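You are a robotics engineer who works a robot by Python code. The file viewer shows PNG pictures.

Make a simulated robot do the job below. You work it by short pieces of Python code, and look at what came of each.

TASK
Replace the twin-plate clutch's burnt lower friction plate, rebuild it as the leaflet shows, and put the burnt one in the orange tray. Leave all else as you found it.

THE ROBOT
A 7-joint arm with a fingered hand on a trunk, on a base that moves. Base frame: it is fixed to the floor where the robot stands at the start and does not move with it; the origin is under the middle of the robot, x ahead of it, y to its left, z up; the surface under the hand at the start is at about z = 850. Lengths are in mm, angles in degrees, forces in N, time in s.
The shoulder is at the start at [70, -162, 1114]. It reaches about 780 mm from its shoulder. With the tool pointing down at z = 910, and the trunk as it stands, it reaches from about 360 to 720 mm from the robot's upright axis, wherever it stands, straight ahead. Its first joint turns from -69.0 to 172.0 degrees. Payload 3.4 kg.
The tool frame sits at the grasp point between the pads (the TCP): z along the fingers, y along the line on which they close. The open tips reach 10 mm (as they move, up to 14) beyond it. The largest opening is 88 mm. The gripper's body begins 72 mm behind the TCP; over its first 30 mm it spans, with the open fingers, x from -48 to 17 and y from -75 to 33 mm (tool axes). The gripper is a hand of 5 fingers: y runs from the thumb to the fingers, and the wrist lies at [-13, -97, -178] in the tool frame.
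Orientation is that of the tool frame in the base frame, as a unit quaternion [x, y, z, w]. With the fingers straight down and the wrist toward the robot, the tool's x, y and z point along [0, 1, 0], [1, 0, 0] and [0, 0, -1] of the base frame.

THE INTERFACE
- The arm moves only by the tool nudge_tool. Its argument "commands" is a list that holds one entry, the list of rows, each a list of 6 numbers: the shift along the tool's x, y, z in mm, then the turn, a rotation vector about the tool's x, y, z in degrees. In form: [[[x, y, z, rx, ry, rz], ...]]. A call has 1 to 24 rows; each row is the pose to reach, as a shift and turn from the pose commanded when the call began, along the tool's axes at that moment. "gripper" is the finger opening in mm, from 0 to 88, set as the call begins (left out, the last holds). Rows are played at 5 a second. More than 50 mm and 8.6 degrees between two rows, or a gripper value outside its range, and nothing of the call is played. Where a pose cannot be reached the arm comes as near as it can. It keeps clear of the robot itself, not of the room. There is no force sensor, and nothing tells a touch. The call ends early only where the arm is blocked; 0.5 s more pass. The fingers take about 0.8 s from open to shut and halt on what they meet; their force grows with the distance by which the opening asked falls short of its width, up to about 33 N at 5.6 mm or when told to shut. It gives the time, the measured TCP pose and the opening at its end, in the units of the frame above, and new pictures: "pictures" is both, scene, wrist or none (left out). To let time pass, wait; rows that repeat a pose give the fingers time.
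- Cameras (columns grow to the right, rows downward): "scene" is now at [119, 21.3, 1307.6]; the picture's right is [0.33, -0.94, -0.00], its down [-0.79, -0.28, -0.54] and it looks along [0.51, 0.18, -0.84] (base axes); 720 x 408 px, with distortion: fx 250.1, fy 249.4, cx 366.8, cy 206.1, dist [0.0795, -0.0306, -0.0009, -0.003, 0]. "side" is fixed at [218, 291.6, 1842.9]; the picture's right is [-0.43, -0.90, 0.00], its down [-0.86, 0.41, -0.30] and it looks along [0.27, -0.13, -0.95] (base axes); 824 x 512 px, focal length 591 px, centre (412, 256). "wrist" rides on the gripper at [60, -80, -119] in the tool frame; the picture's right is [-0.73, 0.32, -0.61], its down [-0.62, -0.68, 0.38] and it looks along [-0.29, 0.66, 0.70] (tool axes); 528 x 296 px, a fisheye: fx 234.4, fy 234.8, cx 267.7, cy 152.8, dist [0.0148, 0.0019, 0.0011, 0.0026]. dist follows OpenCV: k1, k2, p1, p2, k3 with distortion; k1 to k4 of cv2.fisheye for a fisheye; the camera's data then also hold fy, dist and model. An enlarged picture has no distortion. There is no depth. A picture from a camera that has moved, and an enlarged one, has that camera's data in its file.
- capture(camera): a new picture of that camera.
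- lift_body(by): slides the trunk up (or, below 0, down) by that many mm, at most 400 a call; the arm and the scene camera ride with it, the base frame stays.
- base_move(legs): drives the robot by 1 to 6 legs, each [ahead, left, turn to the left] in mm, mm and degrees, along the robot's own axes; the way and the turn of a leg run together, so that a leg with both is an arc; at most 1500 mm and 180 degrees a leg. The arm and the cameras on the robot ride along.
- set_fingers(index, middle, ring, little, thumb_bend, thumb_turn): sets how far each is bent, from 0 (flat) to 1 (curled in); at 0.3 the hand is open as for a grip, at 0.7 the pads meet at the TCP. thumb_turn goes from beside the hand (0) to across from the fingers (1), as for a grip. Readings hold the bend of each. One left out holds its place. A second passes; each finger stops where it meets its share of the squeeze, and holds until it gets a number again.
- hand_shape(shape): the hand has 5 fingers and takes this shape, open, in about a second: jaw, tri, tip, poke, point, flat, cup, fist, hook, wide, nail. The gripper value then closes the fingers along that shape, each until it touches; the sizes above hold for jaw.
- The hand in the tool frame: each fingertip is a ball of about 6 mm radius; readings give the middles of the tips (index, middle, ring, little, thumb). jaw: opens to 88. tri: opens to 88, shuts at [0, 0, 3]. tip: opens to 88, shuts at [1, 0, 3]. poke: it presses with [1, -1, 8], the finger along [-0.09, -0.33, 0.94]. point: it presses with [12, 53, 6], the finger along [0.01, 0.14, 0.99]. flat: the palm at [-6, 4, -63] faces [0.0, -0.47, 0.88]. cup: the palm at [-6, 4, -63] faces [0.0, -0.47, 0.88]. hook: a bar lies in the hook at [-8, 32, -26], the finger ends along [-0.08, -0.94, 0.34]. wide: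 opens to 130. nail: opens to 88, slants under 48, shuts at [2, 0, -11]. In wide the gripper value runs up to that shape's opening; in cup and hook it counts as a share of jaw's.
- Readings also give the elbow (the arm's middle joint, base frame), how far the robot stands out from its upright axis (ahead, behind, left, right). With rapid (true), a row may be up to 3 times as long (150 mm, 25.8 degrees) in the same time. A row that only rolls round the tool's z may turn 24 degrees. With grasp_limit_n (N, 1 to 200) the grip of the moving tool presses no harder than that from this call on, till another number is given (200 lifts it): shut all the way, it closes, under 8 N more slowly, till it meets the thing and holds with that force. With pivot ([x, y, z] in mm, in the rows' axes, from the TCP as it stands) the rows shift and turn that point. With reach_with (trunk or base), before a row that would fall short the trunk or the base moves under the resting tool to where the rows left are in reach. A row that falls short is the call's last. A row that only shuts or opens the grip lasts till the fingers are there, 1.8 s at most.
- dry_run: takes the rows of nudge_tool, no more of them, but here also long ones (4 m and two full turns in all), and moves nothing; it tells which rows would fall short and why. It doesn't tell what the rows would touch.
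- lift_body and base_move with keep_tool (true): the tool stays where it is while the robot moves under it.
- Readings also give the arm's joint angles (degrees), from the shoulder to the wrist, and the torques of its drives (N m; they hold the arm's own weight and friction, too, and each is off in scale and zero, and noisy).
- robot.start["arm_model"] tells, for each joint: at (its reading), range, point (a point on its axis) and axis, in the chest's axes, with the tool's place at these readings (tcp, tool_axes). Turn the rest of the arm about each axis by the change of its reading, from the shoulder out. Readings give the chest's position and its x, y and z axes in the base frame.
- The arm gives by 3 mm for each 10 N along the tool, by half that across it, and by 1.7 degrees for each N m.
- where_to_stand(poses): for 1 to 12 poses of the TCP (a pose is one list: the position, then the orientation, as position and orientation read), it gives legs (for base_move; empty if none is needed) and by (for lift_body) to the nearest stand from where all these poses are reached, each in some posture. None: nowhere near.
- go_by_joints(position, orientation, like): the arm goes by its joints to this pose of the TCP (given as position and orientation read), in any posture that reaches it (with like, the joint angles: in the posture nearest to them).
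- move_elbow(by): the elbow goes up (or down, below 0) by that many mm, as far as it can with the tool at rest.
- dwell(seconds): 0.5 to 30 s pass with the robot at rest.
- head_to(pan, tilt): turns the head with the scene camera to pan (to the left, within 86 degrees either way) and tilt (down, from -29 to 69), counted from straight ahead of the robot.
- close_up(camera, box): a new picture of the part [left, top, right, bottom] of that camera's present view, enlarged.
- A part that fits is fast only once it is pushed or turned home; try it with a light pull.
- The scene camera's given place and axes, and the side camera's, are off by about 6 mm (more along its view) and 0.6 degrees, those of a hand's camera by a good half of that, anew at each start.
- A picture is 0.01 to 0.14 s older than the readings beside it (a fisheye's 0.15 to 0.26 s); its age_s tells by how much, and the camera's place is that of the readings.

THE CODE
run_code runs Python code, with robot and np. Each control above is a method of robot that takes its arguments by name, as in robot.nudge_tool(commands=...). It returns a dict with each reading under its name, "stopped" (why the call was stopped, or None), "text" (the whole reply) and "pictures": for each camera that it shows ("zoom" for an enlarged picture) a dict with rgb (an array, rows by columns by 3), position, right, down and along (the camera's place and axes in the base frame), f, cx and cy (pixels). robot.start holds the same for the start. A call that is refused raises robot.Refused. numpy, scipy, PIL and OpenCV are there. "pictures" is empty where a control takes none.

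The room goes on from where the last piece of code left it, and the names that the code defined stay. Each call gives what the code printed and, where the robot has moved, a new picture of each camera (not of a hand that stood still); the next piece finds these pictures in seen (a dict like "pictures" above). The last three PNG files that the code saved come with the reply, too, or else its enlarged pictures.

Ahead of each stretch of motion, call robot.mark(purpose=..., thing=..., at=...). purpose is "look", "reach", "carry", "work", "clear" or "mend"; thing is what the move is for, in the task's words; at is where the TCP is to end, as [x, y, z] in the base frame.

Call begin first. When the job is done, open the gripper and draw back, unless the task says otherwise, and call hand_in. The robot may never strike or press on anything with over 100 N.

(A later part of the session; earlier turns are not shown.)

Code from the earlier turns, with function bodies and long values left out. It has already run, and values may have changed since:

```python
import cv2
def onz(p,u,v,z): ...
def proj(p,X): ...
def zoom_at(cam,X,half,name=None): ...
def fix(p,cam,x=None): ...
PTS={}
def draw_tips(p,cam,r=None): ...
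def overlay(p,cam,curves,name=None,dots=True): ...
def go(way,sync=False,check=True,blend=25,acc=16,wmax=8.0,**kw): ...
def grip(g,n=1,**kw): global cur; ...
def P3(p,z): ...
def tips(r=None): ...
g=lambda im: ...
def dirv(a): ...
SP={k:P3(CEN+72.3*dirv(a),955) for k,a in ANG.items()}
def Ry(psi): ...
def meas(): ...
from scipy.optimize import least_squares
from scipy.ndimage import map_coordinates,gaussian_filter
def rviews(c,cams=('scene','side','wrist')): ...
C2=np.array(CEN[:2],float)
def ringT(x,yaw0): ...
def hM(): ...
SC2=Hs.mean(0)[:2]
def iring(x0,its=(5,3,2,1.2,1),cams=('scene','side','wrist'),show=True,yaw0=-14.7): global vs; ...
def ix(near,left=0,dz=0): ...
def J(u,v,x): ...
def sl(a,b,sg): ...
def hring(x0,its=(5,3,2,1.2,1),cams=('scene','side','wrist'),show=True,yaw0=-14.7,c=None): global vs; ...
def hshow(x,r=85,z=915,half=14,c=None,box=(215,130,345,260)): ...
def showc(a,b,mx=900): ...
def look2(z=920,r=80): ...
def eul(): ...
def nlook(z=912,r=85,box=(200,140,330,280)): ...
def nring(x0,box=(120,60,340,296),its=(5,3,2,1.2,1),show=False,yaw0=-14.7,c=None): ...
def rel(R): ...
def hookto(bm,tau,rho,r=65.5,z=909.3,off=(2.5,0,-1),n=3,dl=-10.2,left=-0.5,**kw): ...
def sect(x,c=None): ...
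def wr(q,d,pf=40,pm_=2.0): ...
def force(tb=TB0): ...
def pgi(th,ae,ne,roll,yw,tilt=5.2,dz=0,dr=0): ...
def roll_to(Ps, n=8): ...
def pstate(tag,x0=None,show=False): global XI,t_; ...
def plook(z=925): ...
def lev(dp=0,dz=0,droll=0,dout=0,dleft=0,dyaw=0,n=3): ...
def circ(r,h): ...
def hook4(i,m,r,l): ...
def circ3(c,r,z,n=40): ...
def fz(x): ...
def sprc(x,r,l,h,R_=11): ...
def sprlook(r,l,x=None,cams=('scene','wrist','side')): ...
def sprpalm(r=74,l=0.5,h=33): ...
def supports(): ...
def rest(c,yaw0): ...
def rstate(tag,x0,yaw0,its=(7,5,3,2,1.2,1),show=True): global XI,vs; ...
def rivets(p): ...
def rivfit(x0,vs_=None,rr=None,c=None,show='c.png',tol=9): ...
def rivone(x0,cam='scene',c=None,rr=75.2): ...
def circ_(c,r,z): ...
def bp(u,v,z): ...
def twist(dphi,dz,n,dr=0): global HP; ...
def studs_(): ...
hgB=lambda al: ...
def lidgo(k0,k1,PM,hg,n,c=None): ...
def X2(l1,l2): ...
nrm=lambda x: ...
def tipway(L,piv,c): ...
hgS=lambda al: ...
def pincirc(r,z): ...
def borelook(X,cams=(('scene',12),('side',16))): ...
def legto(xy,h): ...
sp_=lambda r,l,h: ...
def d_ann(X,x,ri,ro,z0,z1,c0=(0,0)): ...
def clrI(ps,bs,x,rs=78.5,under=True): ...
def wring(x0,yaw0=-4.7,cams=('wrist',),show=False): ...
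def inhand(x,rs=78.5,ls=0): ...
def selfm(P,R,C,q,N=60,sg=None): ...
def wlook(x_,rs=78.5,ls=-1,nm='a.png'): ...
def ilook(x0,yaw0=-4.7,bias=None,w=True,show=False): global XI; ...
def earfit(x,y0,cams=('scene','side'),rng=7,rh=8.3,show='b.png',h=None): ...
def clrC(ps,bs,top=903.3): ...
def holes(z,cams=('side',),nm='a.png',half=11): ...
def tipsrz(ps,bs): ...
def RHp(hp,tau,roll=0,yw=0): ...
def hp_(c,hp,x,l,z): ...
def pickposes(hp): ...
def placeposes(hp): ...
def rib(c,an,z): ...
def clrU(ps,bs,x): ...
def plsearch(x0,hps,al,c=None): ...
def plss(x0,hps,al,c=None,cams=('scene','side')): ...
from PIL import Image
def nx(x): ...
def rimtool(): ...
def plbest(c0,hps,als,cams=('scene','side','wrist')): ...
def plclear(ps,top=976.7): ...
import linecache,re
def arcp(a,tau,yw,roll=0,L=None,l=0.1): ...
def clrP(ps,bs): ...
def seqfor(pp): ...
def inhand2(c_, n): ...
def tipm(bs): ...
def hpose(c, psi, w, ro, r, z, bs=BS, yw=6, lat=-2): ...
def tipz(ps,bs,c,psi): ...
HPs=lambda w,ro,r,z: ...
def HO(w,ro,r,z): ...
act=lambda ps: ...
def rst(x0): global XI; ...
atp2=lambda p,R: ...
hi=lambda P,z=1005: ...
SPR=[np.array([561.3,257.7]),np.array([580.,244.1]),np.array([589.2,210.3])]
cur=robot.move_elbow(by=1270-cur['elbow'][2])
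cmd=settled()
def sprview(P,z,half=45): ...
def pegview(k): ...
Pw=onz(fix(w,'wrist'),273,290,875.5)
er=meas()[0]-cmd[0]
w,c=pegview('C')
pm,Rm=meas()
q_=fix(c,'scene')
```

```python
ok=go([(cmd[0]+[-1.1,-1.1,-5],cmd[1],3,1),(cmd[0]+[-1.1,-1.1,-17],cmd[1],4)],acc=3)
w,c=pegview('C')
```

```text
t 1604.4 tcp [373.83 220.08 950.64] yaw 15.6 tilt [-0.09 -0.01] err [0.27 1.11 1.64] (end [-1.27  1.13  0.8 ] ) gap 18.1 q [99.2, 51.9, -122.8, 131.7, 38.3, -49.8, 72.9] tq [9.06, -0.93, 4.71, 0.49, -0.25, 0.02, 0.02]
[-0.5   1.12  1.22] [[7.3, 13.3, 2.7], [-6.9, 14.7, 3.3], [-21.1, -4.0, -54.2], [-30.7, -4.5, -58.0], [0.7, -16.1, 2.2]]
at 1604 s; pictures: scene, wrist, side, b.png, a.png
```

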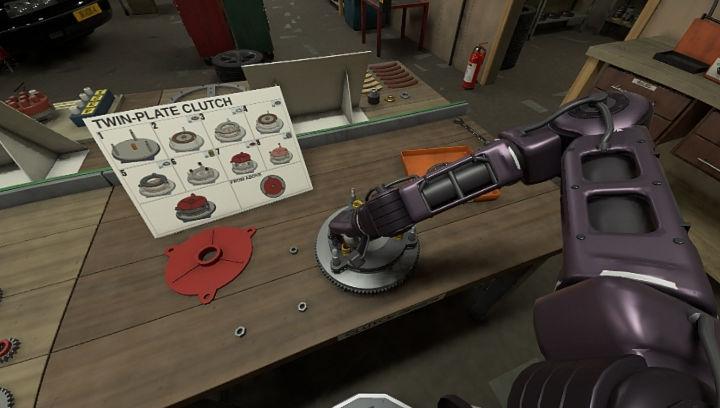

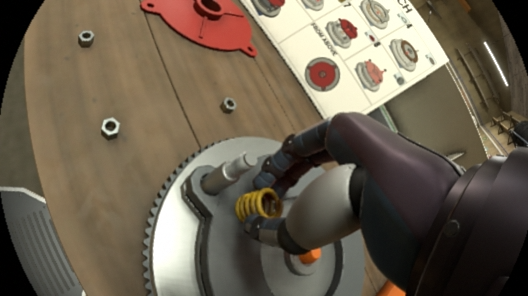

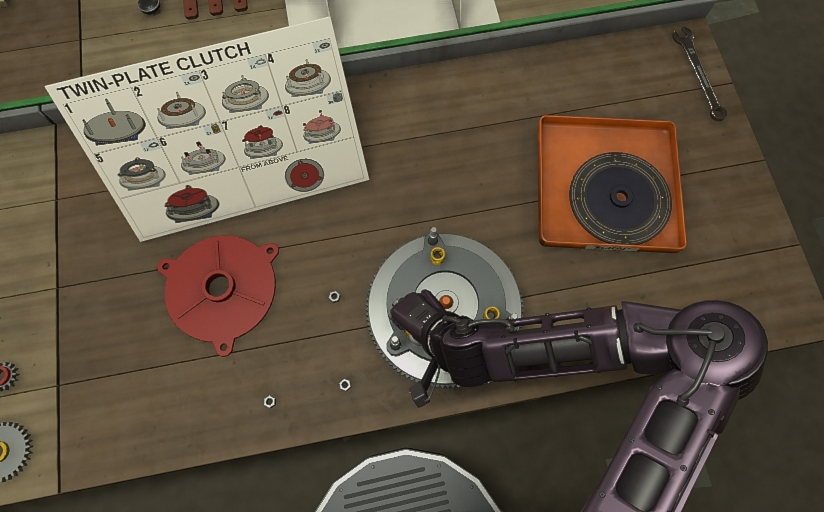

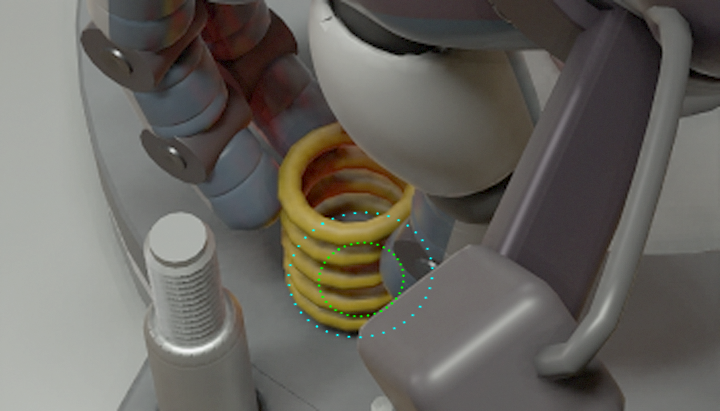

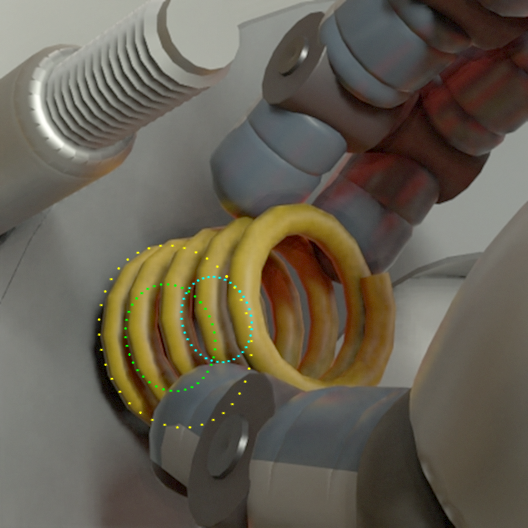

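```python
def cfit(p,cam,c0,z,r,rng=5,st=0.25,sg=0):
    q=fix(p,cam);L=np.log(gaussian_filter(p['rgb'].astype(np.float32),(1,1,0))+8);a=np.linspace(0,2*np.pi,48,endpoint=False);best=(-1,)
    for dx in np.arange(-rng,rng+.01,st):
        for dy in np.arange(-rng,rng+.01,st):
            f_=lambda r_:(lambda u:np.array([map_coordinates(L[...,k],[u[:,1],u[:,0]],order=1,mode='nearest') for k in(0,1)]))(proj(q,np.c_[c0[0]+dx+r_*np.cos(a),c0[1]+dy+r_*np.sin(a),np.full(48,z)]))
            s=np.sqrt(np.linalg.norm(f_(r+.5)-f_(r-.5),axis=0)).mean()
            if s>best[0]: best=(s,c0[0]+dx,c0[1]+dy)
    return np.array(best[1:]),best[0]
cs=zoom_at('side',P3(SC2,860),72);cc_=zoom_at('scene',P3(SC2,860),56)
HO_={}
for cam,p in(('side',cs),('scene',cc_)):
    H_=np.array([cfit(p,cam,np.array(SC2)[:2]+105.4*dirv(a_)[:2],857.5,6.3,rng=4,st=.4)[0] for a_ in(43.4,163.4,283.4)]);m=H_.mean(0);HO_[cam]=H_
    print(cam,m.round(1),[(round(float(np.hypot(*(h-m))),1),round(float(np.degrees(np.arctan2(*(h-m)[::-1]))),1)) for h in H_])
    overlay(dict(p,rgb=g(p['rgb'])),cam,[circ3(h,6.3,857.5) for h in H_]+[circ3(m,27,872.2)],'a.png' if cam=='side' else 'b.png')
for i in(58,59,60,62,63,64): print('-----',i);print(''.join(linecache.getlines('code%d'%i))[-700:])
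```

```text
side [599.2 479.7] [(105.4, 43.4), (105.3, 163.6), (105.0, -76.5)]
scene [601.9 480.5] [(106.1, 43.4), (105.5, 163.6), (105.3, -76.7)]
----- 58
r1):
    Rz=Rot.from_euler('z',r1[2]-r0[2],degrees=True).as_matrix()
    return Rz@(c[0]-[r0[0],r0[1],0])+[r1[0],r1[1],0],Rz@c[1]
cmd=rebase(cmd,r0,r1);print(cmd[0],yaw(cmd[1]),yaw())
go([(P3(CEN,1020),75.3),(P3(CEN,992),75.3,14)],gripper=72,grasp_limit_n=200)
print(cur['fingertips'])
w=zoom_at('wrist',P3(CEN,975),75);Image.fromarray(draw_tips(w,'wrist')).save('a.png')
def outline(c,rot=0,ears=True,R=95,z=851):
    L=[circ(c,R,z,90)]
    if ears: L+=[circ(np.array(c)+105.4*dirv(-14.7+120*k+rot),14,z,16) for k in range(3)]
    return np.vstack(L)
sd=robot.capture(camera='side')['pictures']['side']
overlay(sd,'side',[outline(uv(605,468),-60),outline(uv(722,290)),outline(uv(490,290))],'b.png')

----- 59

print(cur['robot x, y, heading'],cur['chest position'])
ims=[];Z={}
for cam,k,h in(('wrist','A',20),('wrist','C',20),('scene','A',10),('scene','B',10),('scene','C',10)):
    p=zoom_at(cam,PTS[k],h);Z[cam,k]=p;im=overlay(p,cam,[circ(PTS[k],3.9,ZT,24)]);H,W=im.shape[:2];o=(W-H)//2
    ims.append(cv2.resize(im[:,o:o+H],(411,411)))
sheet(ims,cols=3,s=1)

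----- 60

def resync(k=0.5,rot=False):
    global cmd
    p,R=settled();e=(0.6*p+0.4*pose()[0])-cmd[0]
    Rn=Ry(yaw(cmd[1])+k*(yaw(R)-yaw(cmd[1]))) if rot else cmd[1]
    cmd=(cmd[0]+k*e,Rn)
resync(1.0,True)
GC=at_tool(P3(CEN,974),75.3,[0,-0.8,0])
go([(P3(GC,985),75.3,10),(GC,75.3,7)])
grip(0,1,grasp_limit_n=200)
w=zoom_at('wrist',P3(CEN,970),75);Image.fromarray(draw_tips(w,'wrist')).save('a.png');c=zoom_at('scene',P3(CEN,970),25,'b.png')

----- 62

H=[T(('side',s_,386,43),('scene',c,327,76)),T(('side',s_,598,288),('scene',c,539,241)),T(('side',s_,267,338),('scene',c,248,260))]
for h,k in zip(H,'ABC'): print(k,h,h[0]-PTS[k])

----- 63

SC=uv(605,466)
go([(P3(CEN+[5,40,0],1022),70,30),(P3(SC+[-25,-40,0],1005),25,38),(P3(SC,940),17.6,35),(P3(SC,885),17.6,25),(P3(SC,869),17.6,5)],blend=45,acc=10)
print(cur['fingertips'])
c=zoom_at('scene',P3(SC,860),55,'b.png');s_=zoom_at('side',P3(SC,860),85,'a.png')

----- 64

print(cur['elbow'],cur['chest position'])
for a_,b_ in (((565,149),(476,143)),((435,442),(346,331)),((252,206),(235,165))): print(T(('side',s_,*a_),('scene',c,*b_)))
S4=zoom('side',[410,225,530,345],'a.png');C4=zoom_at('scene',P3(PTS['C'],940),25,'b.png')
at 1604 s; pictures: a.png, b.png
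```

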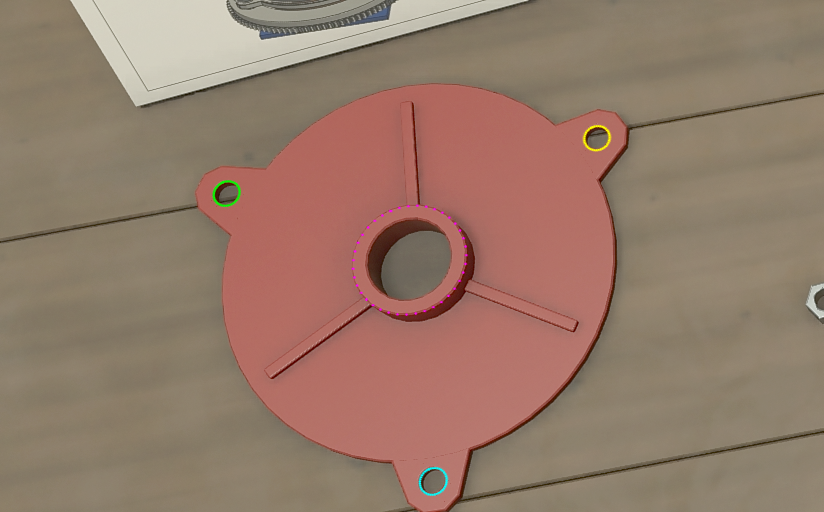

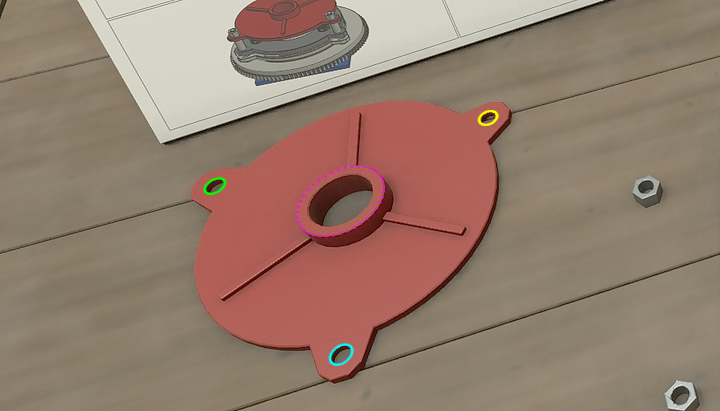

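```python
ok=go([(cmd[0]+[0,0,-1.2],cmd[1],2)],acc=3)
robot.mark(purpose='clear',thing='third spring',at=[375.,220.,1000.])
grip(38,1,grasp_limit_n=200)
SC3=np.array([599.6,479.8]);PSC=13.45
ok=go([(cmd[0]+[0,0,22],cmd[1],12,8),(P3(SP['C']+[4,6,0],1005),Ry(15),30)],acc=14)
robot.mark(purpose='reach',thing='red cover',at=[599.6,479.8,869.6])
ok=go([(P3(SC3+[-25,-30],975),Ry(PSC),44,40),(P3(SC3,915),Ry(PSC),30,10),(P3(SC3,893),Ry(PSC),12)],acc=12,gripper=72)
w=zoom_at('wrist',P3(SC3,872),75);w_=dict(w);w_['rgb']=draw_tips(w,'wrist');overlay(w_,'wrist',[circ3(SC3,27,872.2),circ3(SC3,20.5,872.2)],'a.png');print(meas()[0]-cmd[0],cur['fingertips'])
print(cfit(w,'wrist',SC3,872.2,20.5,rng=4,st=.4))
s_=zoom_at('side',P3(C2,945),60);Image.fromarray(g(s_['rgb'])).save('b.png')
c=zoom_at('scene',P3(C2,930),58);Image.fromarray(g(c['rgb'])).save('c.png')
```

```text
t 1605.0 tcp [373.53 219.81 949.59] yaw 15.6 tilt [-0.09 -0.09] err [-0.04  0.84  1.79] (end [-1.67  1.23  1.  ] ) gap 18.1 q [99.0, 52.1, -122.8, 131.7, 38.0, -49.7, 73.0] tq [8.79, -0.51, 3.74, -0.05, 0.06, -0.29, -0.07]
t 1606.6 tcp [372.85 218.9  949.12] yaw 15.5 tilt [-0.16 -0.01] err [-0.72 -0.07  1.32] (end [-1.77  1.63  0.3 ] ) gap 38.5 q [98.9, 52.0, -122.8, 131.7, 37.9, -49.7, 73.0] tq [9.36, -1.64, 5.04, 0.36, -0.27, 0.11, 0.0]
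tips [[8.4, 25.5, 2.7], [-8.4, 24.9, 2.4], [-21.1, -4.7, -47.2], [-31.4, -7.3, -53.6], [-0.1, -26.1, 2.0]]
t 1608.1 tcp [ 377.57  227.1  1006.64] yaw 15.0 tilt [-0.04 -0.05] err [-1.1   1.03  1.64] (end [0.33 2.03 0.3 ] ) gap 38.5 q [108.2, 51.3, -120.5, 133.9, 50.3, -52.2, 70.0] tq [9.78, -1.71, 5.35, -0.14, -0.16, 0.15, -0.04]
t 1611.5 tcp [598.41 482.66 890.97] yaw 13.5 tilt [-0.12 -0.12] err [-1.19  2.86 -2.03] (end [-2.6  3.3 -2.1] ) gap 69.8 q [72.6, -14.5, -94.0, 43.2, 52.3, -49.0, 44.8] tq [14.08, -2.08, 3.8, 0.59, -0.19, 0.33, 0.05]
[-1.89  3.08 -2.07] [[7.1, 40.9, 2.9], [-8.2, 42.9, 2.9], [-21.9, -6.0, -46.0], [-31.2, -7.4, -51.9], [-0.3, -43.6, 1.4]]
(array([599.2, 479.4]), np.float32(0.6925912))
at 1611 s; pictures: scene, wrist, side, a.png, b.png, c.png
```

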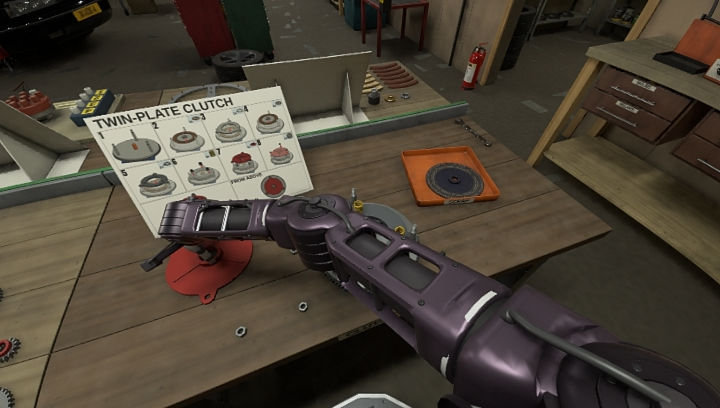

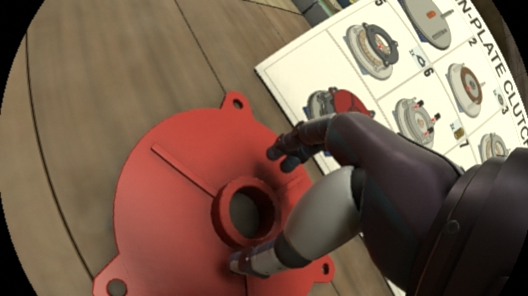

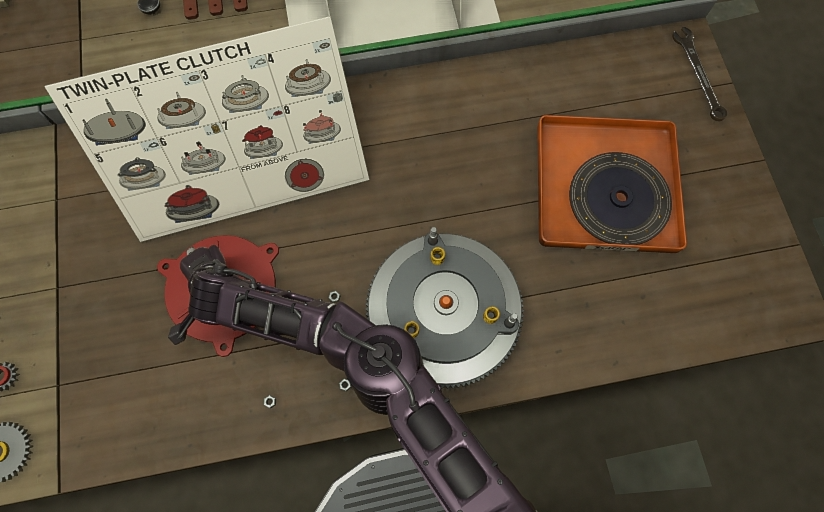

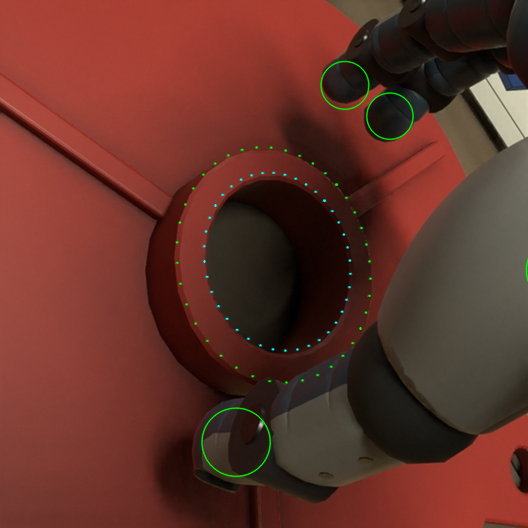

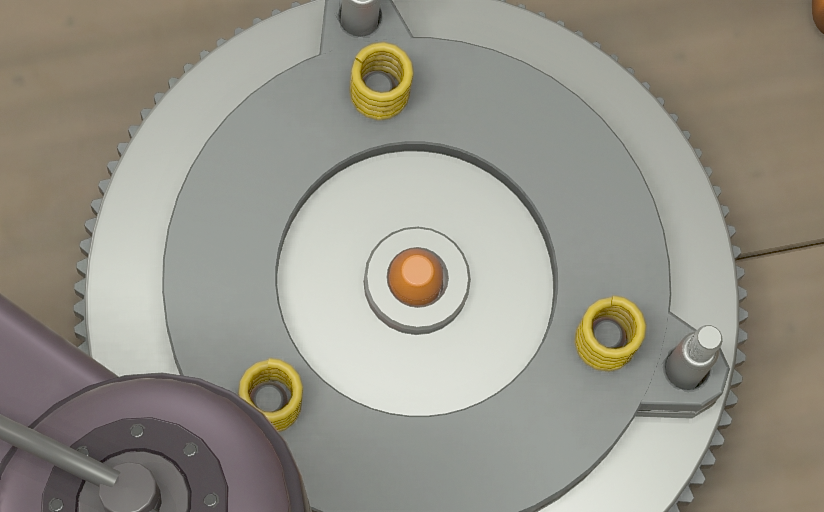

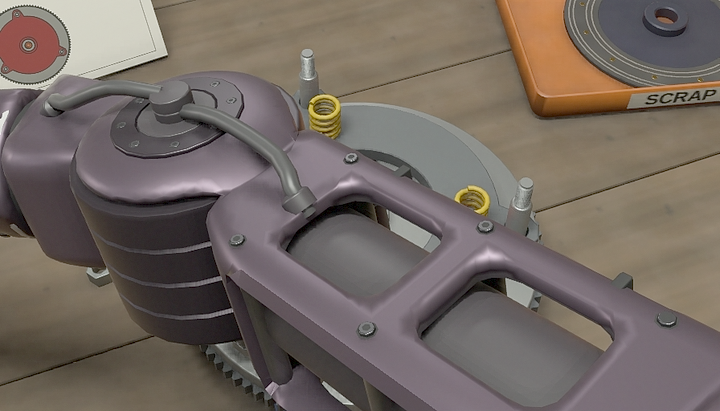

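```python
print(cur['elbow'])
er=meas()[0]-cmd[0]
GC=P3([599.2,479.4],869.3)+Ry(PSC)@[0,-0.8,0]-er*[0.8,0.8,0.5]
ok=go([(P3(GC,881),Ry(PSC),8,2),(GC,Ry(PSC),6)])
grip(0,1,grasp_limit_n=200)
robot.mark(purpose='carry',thing='red cover',at=[394.1,149.7,974.])
ok=go([(cmd[0]+[0,0,28],cmd[1],6)],acc=5);print(cur['fingertips'])
def covfit(c0,yaw0,z0,cams=('side','scene')):
    # rigid fit of the three ear holes and the rim of the cover's top face
    a=np.linspace(0,2*np.pi,40,endpoint=False);ar=np.linspace(0,2*np.pi,150,endpoint=False);ar=ar[np.abs(((np.degrees(ar)+60)%120)-60)>14]
    Pl=np.vstack([np.c_[105.4*np.cos(k*2*np.pi/3)+6.3*np.cos(a),105.4*np.sin(k*2*np.pi/3)+6.3*np.sin(a),0*a] for k in range(3)]+[np.c_[94.6*np.cos(ar),94.6*np.sin(ar),0*ar]])
    Nl=np.vstack([np.c_[np.cos(a),np.sin(a),0*a]]*3+[np.c_[np.cos(ar),np.sin(ar),0*ar]]);dat=[]
    for cam,p in rviews(P3(c0,z0),cams):
        im=gaussian_filter(p['rgb'].astype(np.float32),(1,1,0))+6;dat.append((cam,p,fix(p,cam),np.log(im[...,0]/im[...,1])+0.35*np.log(im[...,0])))
    x=np.r_[np.array(c0)[:2],z0,0,0,yaw0];W_=lambda x,P:ringT(x[:5],x[5])[0]+P@ringT(x[:5],x[5])[1].T
    for rng in(6,4,3,2,1.2,1):
        M=[]
        for cam,p,q,L in dat:
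            u=proj(q,W_(x,Pl));n=proj(q,W_(x,Pl+Nl))-u;t=proj(q,W_(x,Pl+np.cross([0,0,1],Nl)*.3))-u;t/=np.linalg.norm(t,axis=1)[:,None];n2=np.c_[-t[:,1],t[:,0]];n=n2*np.sign((n*n2).sum(1))[:,None]
            sc_=q['f']/((W_(x,Pl)-q['position'])@q['along']);s=np.linspace(-1,1,41)[None,:]*(rng*sc_)[:,None];Q=u[:,None,:]+s[...,None]*n[:,None,:]
            f_=lambda Q:map_coordinates(L,[Q[...,1],Q[...,0]],order=1,mode='nearest')
            pr=(f_(Q+n[:,None,:])-f_(Q-n[:,None,:]))*np.r_[np.ones(120),-np.ones(len(ar))][:,None]*np.exp(-0.5*(np.linspace(-1,1,41)/0.9)**2);j=pr.argmax(1)
            ok=(pr.max(1)>0.05)&(j>0)&(j<40);M.append((q,Pl[ok],(u+s[np.arange(len(j)),j][:,None]*n)[ok],n[ok],sc_[ok]))
        res=lambda x:np.concatenate([((proj(q,W_(x,P))-tg)*n).sum(1)/sc_ for q,P,tg,n,sc_ in M])
        x=least_squares(res,x,loss='cauchy',f_scale=max(.35,rng*.2)).x
    ims=[]
    for cam,p,q,L in dat:
        im=overlay(dict(p,rgb=g(p['rgb'])),cam,[W_(x,Pl[::2])]);ims.append(cv2.resize(im,None,fx=500/im.shape[0],fy=500/im.shape[0],interpolation=cv2.INTER_AREA))
    Image.fromarray(np.hstack(ims)).save('c.png');print('cover',x.round(1),len(res(x)),np.median(np.abs(res(x))).round(2));return x
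XC=covfit([599.5,479.6],43.45,885.5);print(meas()[0])
```

```text
[312.6, 284.9, 1128.2]
t 1613.1 tcp [599.21 478.19 869.79] yaw 13.6 tilt [-0.08 -0.08] err [-0.73  1.44 -0.54] (end [-0.34  1.85 -1.63] ) gap 69.8 q [70.1, -15.7, -94.2, 38.8, 51.8, -45.9, 42.7] tq [13.7, -3.0, 3.42, 0.53, -0.1, 0.3, 0.0]
t 1614.5 tcp [599.11 478.18 870.  ] yaw 13.5 tilt [-0.08 -0.08] err [-0.83  1.43 -0.34] (end [-0.44  1.85 -1.53] ) gap 47.0 q [70.1, -15.6, -94.2, 38.9, 51.8, -46.0, 42.8] tq [13.5, -2.8, 3.53, 0.27, -0.2, 0.42, -0.02]
tips [[7.6, 29.3, 2.6], [-8.3, 29.6, 3.4], [-20.3, -6.4, -46.6], [-30.6, -6.9, -53.1], [0.4, -31.0, 3.2]]
t 1616.0 tcp [598.58 476.03 901.38] yaw 13.5 tilt [ 0.01 -0.14] err [-1.36 -0.72  3.04] (end [-1.84 -0.65  3.07] ) gap 21.6 q [73.4, -12.8, -92.6, 46.2, 51.7, -50.7, 45.0] tq [13.18, -3.04, 4.09, 0.05, -0.11, 0.4, -0.03]
[[6.0, 10.8, -0.3], [-8.0, 6.1, -3.5], [-21.2, -5.0, -55.1], [-31.4, -4.7, -60.0], [2.7, 5.8, -8.1]]
cover [592.7 476.  896.1  -3.1   0.4  44.9] 99 0.29
[598.3  476.06 900.28]
at 1616 s; pictures: scene, wrist, side, c.png
```

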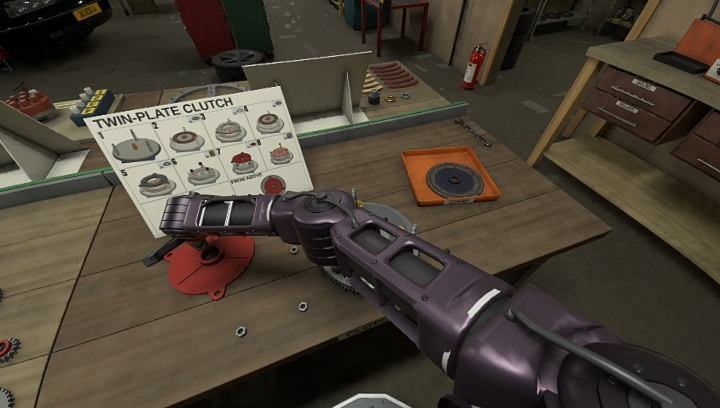

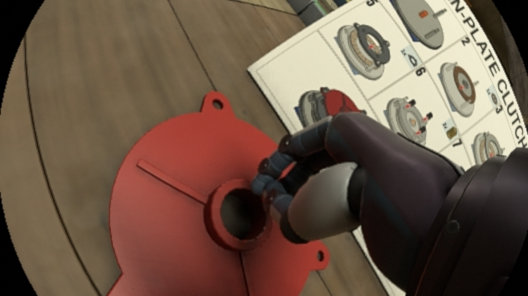

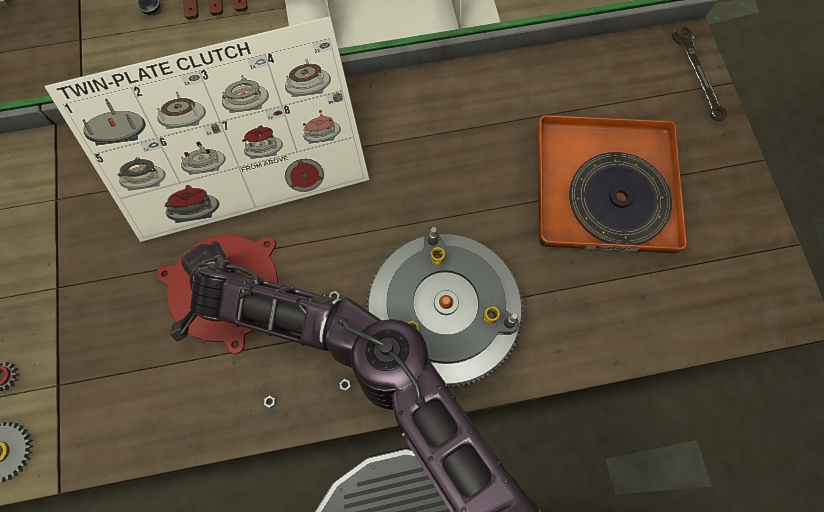

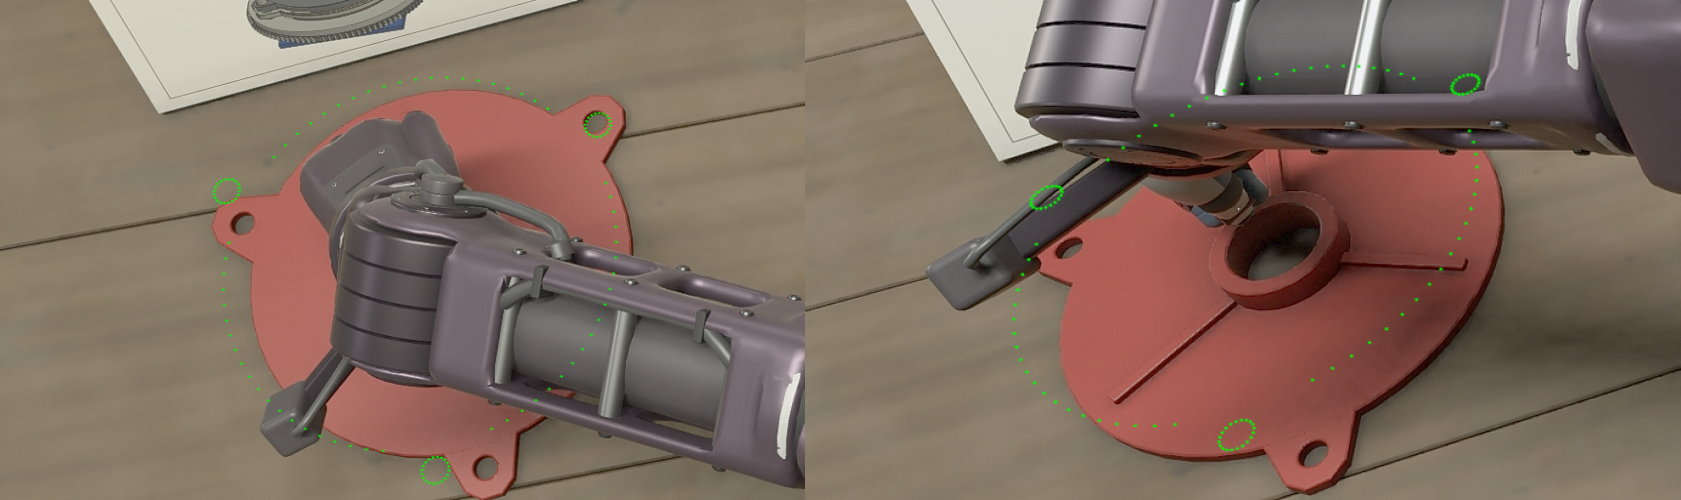

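```python
robot.mark(purpose='mend',thing='red cover',at=[592.,472.,867.])
grip(72,1)
best=None
for y0 in(50,54):
    XC=covfit([592,472],y0,857.5)
w=zoom_at('wrist',P3(XC[:2],872),75);w_=dict(w);w_['rgb']=draw_tips(w,'wrist');overlay(w_,'wrist',[circ3(XC[:2],27,872.2),circ3(XC[:2],20.5,872.2)],'a.png')
print(cfit(w,'wrist',XC[:2],872.2,20.5,rng=5,st=.5))
c=zoom_at('scene',P3(XC[:2],875),24);c_=dict(c,rgb=g(c['rgb']));c_['rgb']=draw_tips(c_,'scene');overlay(c_,'scene',[circ3(XC[:2],27,872.2),circ3(XC[:2],27,857.5)],'b.png')
```

```text
t 1617.4 tcp [598.38 476.12 899.04] yaw 13.6 tilt [-0.07 -0.11] err [-1.56 -0.63  0.71] (end [-2.14 -1.35  0.27] ) gap 72.8 q [73.2, -12.8, -92.7, 45.8, 51.7, -50.5, 44.8] tq [13.79, -2.61, 4.02, 0.23, -0.15, 0.32, 0.0]
tips [[8.2, 41.8, 3.3], [-7.1, 41.3, 4.3], [-20.7, -6.4, -47.2], [-30.4, -6.5, -52.7], [0.4, -43.6, 2.8]]
cover [596.6 475.1 860.7   1.1   0.8  51.1] 297 0.18
cover [596.6 475.1 860.7   1.2   0.8  51.2] 297 0.17
(array([598.09, 474.07]), np.float32(0.70534974))
at 1617 s; pictures: scene, wrist, side, c.png, a.png, b.png
```

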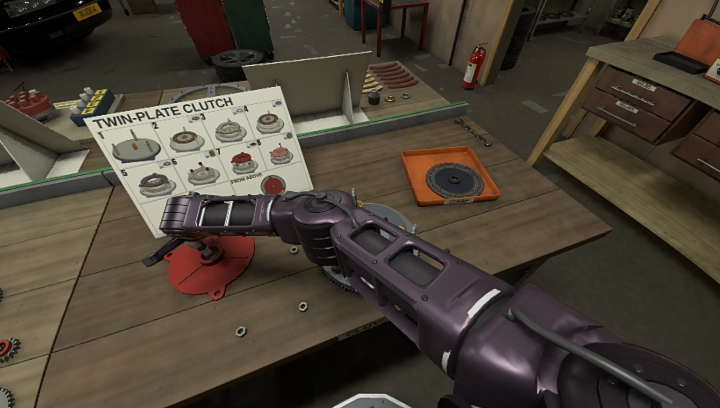

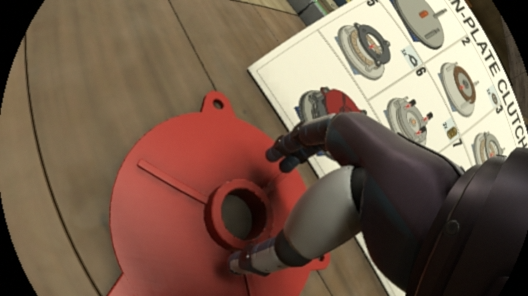

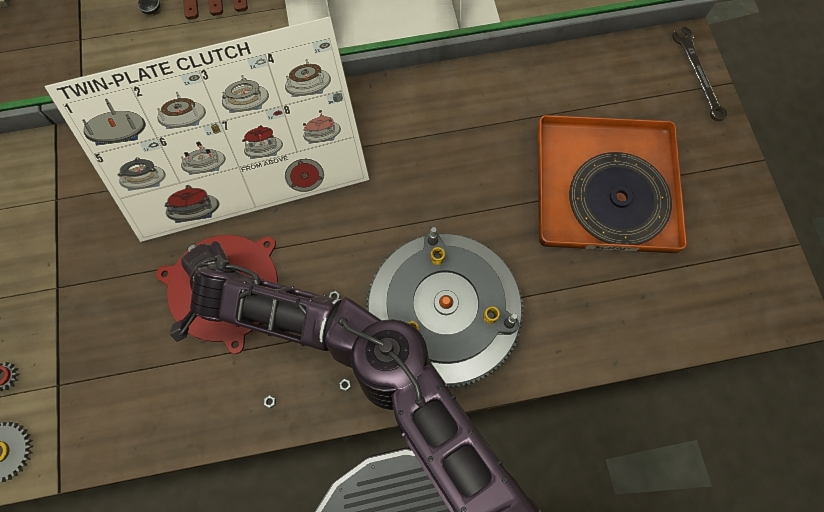

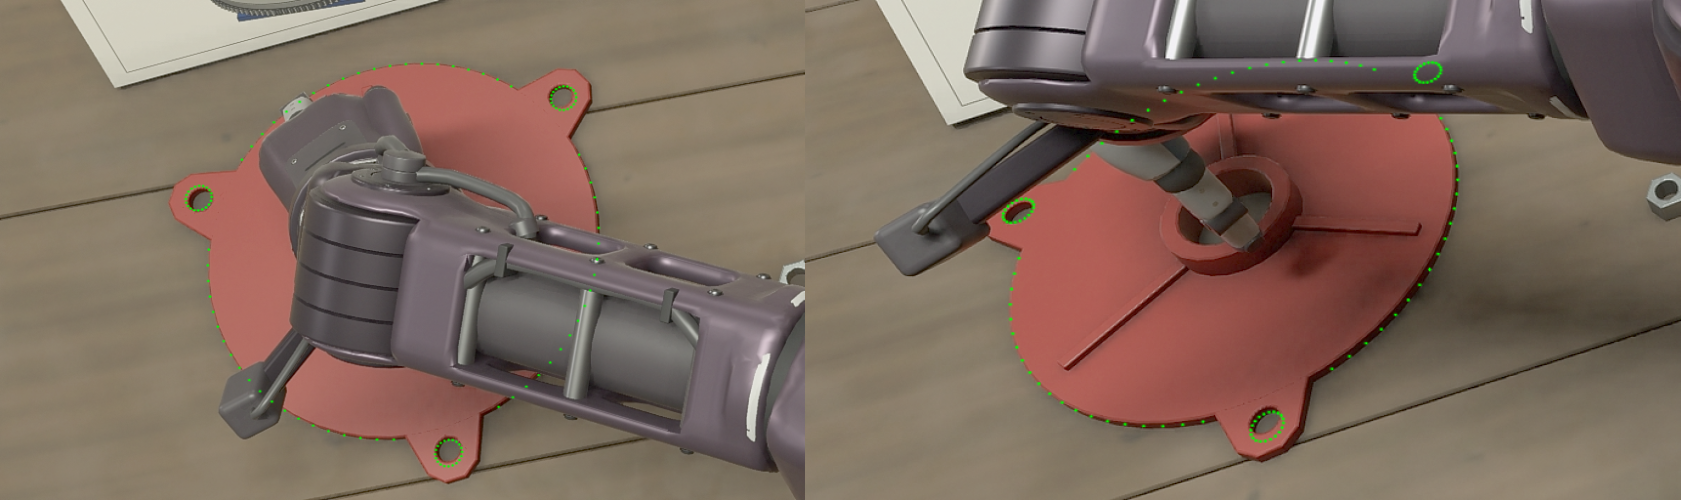

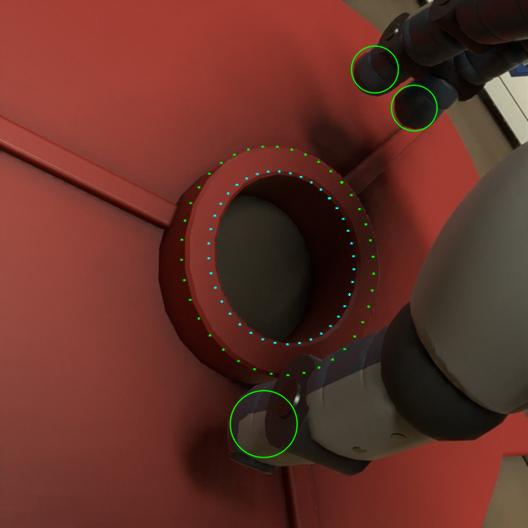

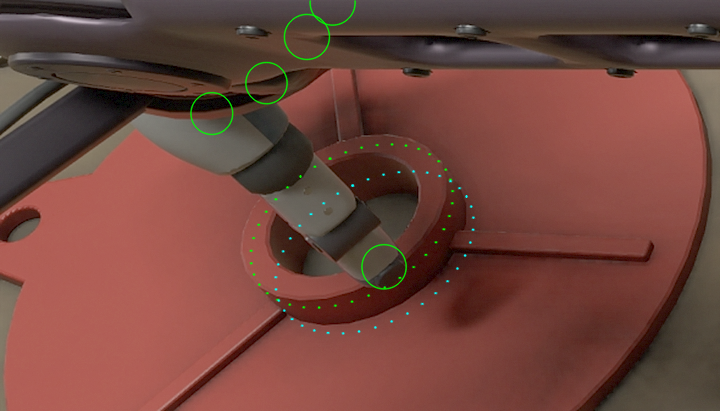

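```python
SC3=np.array([598.0,474.3]);PSC=21.2;er=np.array([-1.2,0.6,0.])
GC=P3(SC3,867.2)+Ry(PSC)@[0,-0.5,0]-er
ok=go([(P3(GC,884),Ry(PSC),8,2),(GC,Ry(PSC),5)],gripper=68,acc=5)
print(cur['fingertips'],tips().round(1))
c=zoom_at('scene',P3(SC3,868),24);c_=dict(c,rgb=g(c['rgb']));Image.fromarray(draw_tips(c_,'scene')).save('b.png')
w=zoom_at('wrist',P3(SC3,866),75);w_=dict(w,rgb=g(w['rgb']));w_['rgb']=draw_tips(w_,'wrist');overlay(w_,'wrist',[circ3(SC3,27,872.2),circ3(SC3,27,857.5)],'a.png')
```

```text
t 1619.4 tcp [597.06 474.34 866.98] yaw 20.9 tilt [-0.17  0.01] err [-1.68  0.82 -0.22] (end [-1.73  0.48  0.7 ] ) gap 68.9 q [69.4, -13.4, -91.8, 40.0, 55.9, -43.5, 31.1] tq [12.5, -3.31, 3.55, 0.47, -0.02, 0.32, -0.08]
[[7.8, 40.7, 3.2], [-6.3, 40.4, 2.5], [-21.7, -6.2, -46.6], [-30.4, -6.5, -52.7], [-0.3, -40.2, 3.8]] [[632.3 496.2 863.7]
 [637.  482.9 864.4]
 [599.2 451.8 913.6]
 [602.  443.6 919.7]
 [559.6 459.7 863.3]]
at 1619 s; pictures: scene, wrist, side, b.png, a.png
```

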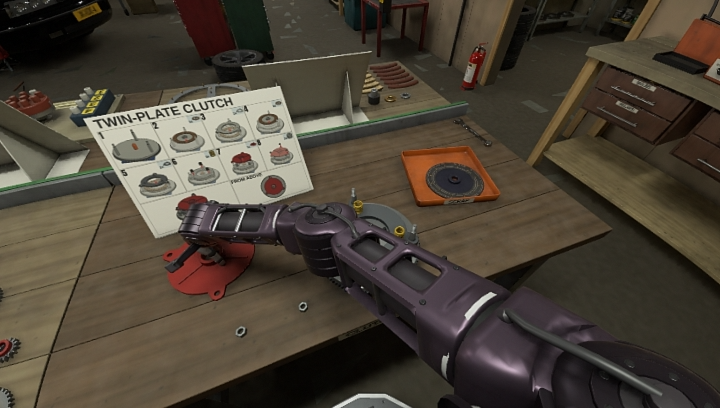

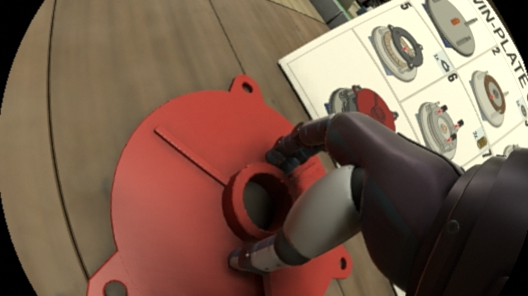

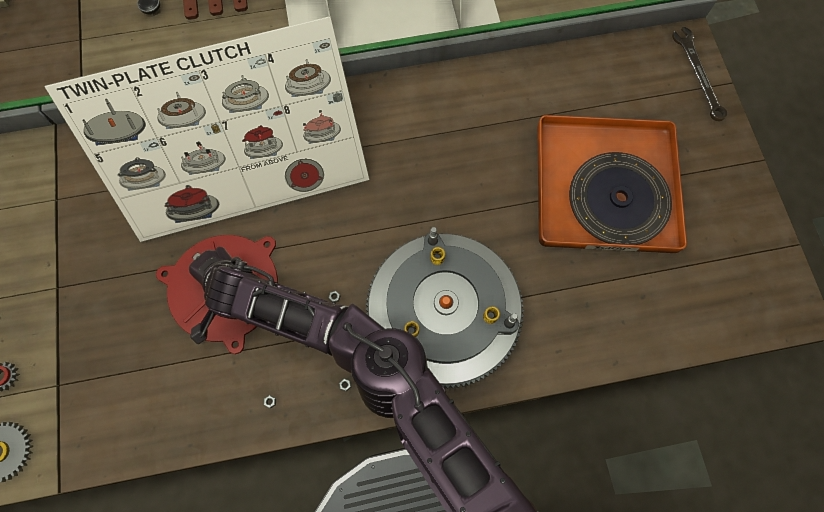

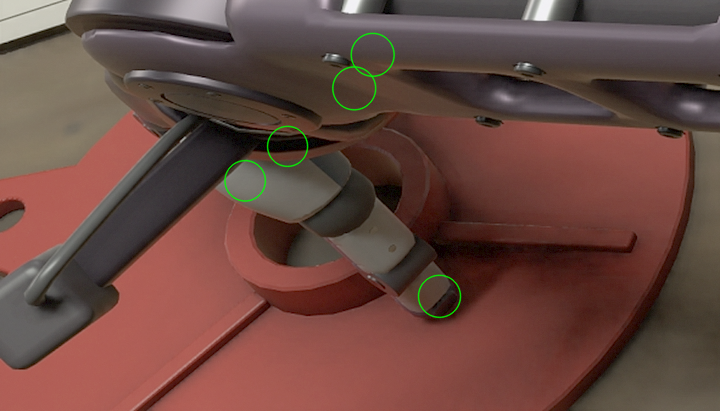

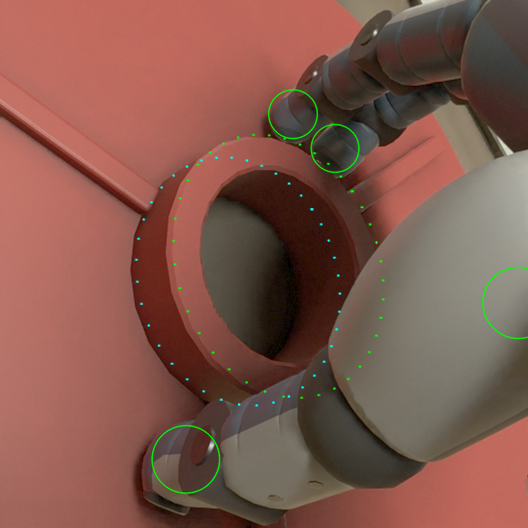

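```python
grip(0,2)
w=zoom_at('wrist',P3(SC3,866),75);w_=dict(w,rgb=g(w['rgb']));w_['rgb']=draw_tips(w_,'wrist');Image.fromarray(w_['rgb']).save('a.png')
c=zoom_at('scene',P3(SC3,868),20);c_=dict(c,rgb=g(c['rgb']));Image.fromarray(draw_tips(c_,'scene')).save('b.png');print(cur['bend'])
```

```text
t 1621.4 tcp [596.91 474.66 866.86] yaw 20.9 tilt [-0.18  0.03] err [-1.82  1.14 -0.34] (end [-1.83  0.88  0.5 ] ) gap 37.4 q [69.3, -13.5, -91.8, 40.0, 55.9, -43.5, 31.2] tq [13.04, -2.48, 3.27, 0.36, -0.3, 0.34, -0.03]
tips [[8.3, 29.4, 3.0], [-7.2, 30.6, 3.3], [-20.8, -6.8, -51.7], [-30.5, -6.6, -56.4], [1.0, -29.1, 3.0]]
[0.49, 0.49, 0.99, 1.0, 0.55, 1.0]
at 1621 s; pictures: scene, wrist, side, a.png, b.png
```

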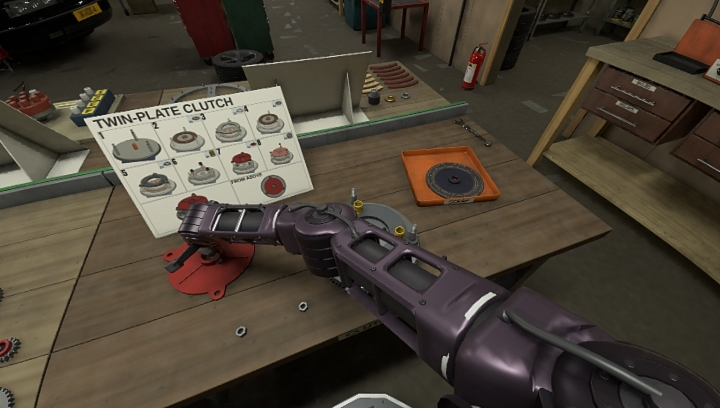

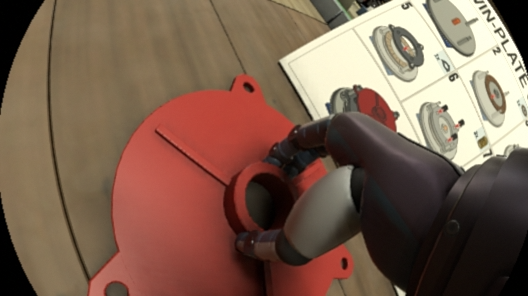

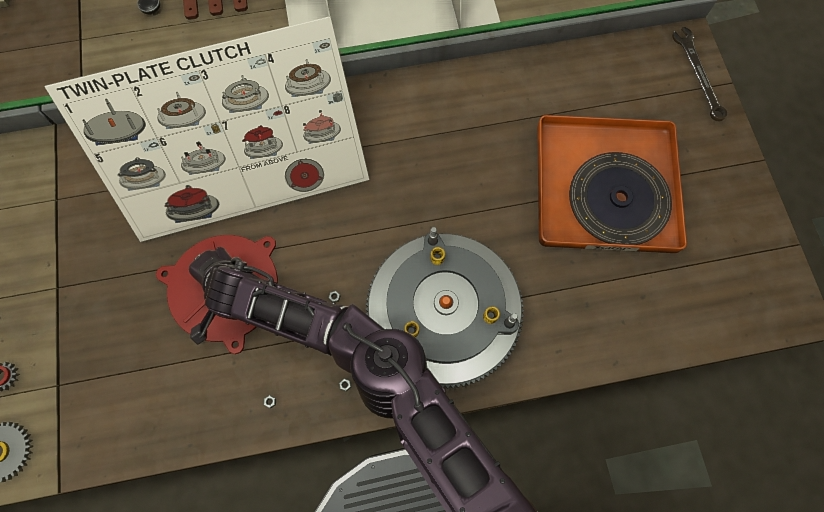

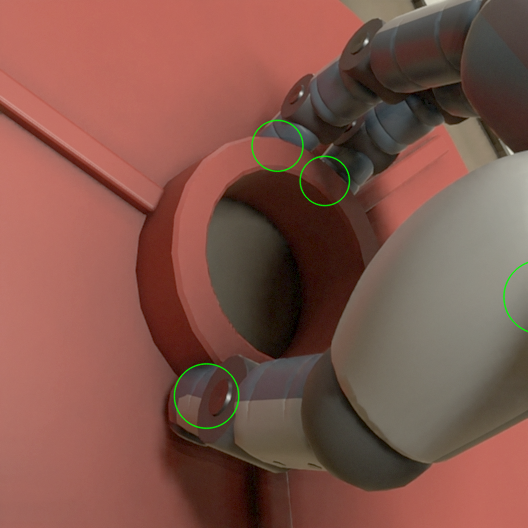

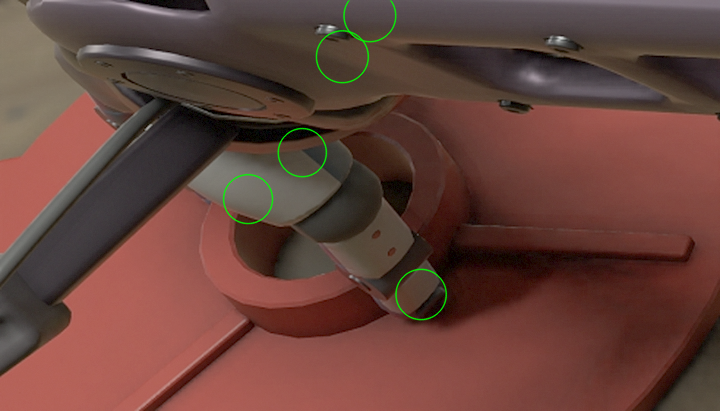

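```python
robot.mark(purpose='carry',thing='red cover',at=[394.1,149.7,972.])
ok=go([(cmd[0]+[0,0,12],cmd[1],3)],acc=2);print(cur['fingertips'],cur['bend'])
XC=covfit(SC3+[-1.4,0.8],51.2,872);print(meas()[0])
w=zoom_at('wrist',P3(SC3,878),75);w_=dict(w,rgb=g(w['rgb']));w_['rgb']=draw_tips(w_,'wrist');Image.fromarray(w_['rgb']).save('a.png')
```

```text
t 1622.7 tcp [598.61 474.51 877.3 ] yaw 21.0 tilt [-0.31 -0.1 ] err [-0.13  0.99 -1.9 ] (end [-0.63  1.28 -1.8 ] ) gap 37.3 q [70.5, -12.6, -91.3, 42.3, 55.8, -45.2, 32.0] tq [16.78, -3.54, 5.05, 1.01, -0.15, 0.91, 0.01]
[[8.3, 29.4, 3.0], [-7.2, 30.6, 3.3], [-20.8, -5.5, -53.7], [-30.9, -4.9, -59.3], [0.1, -29.6, 2.2]] [0.49, 0.49, 1.0, 1.0, 0.55, 1.0]
cover [598.2 474.1 869.9   1.6   1.3  52.1] 284 0.16
[598.35 474.65 877.35]
at 1623 s; pictures: scene, wrist, side, c.png, a.png
```

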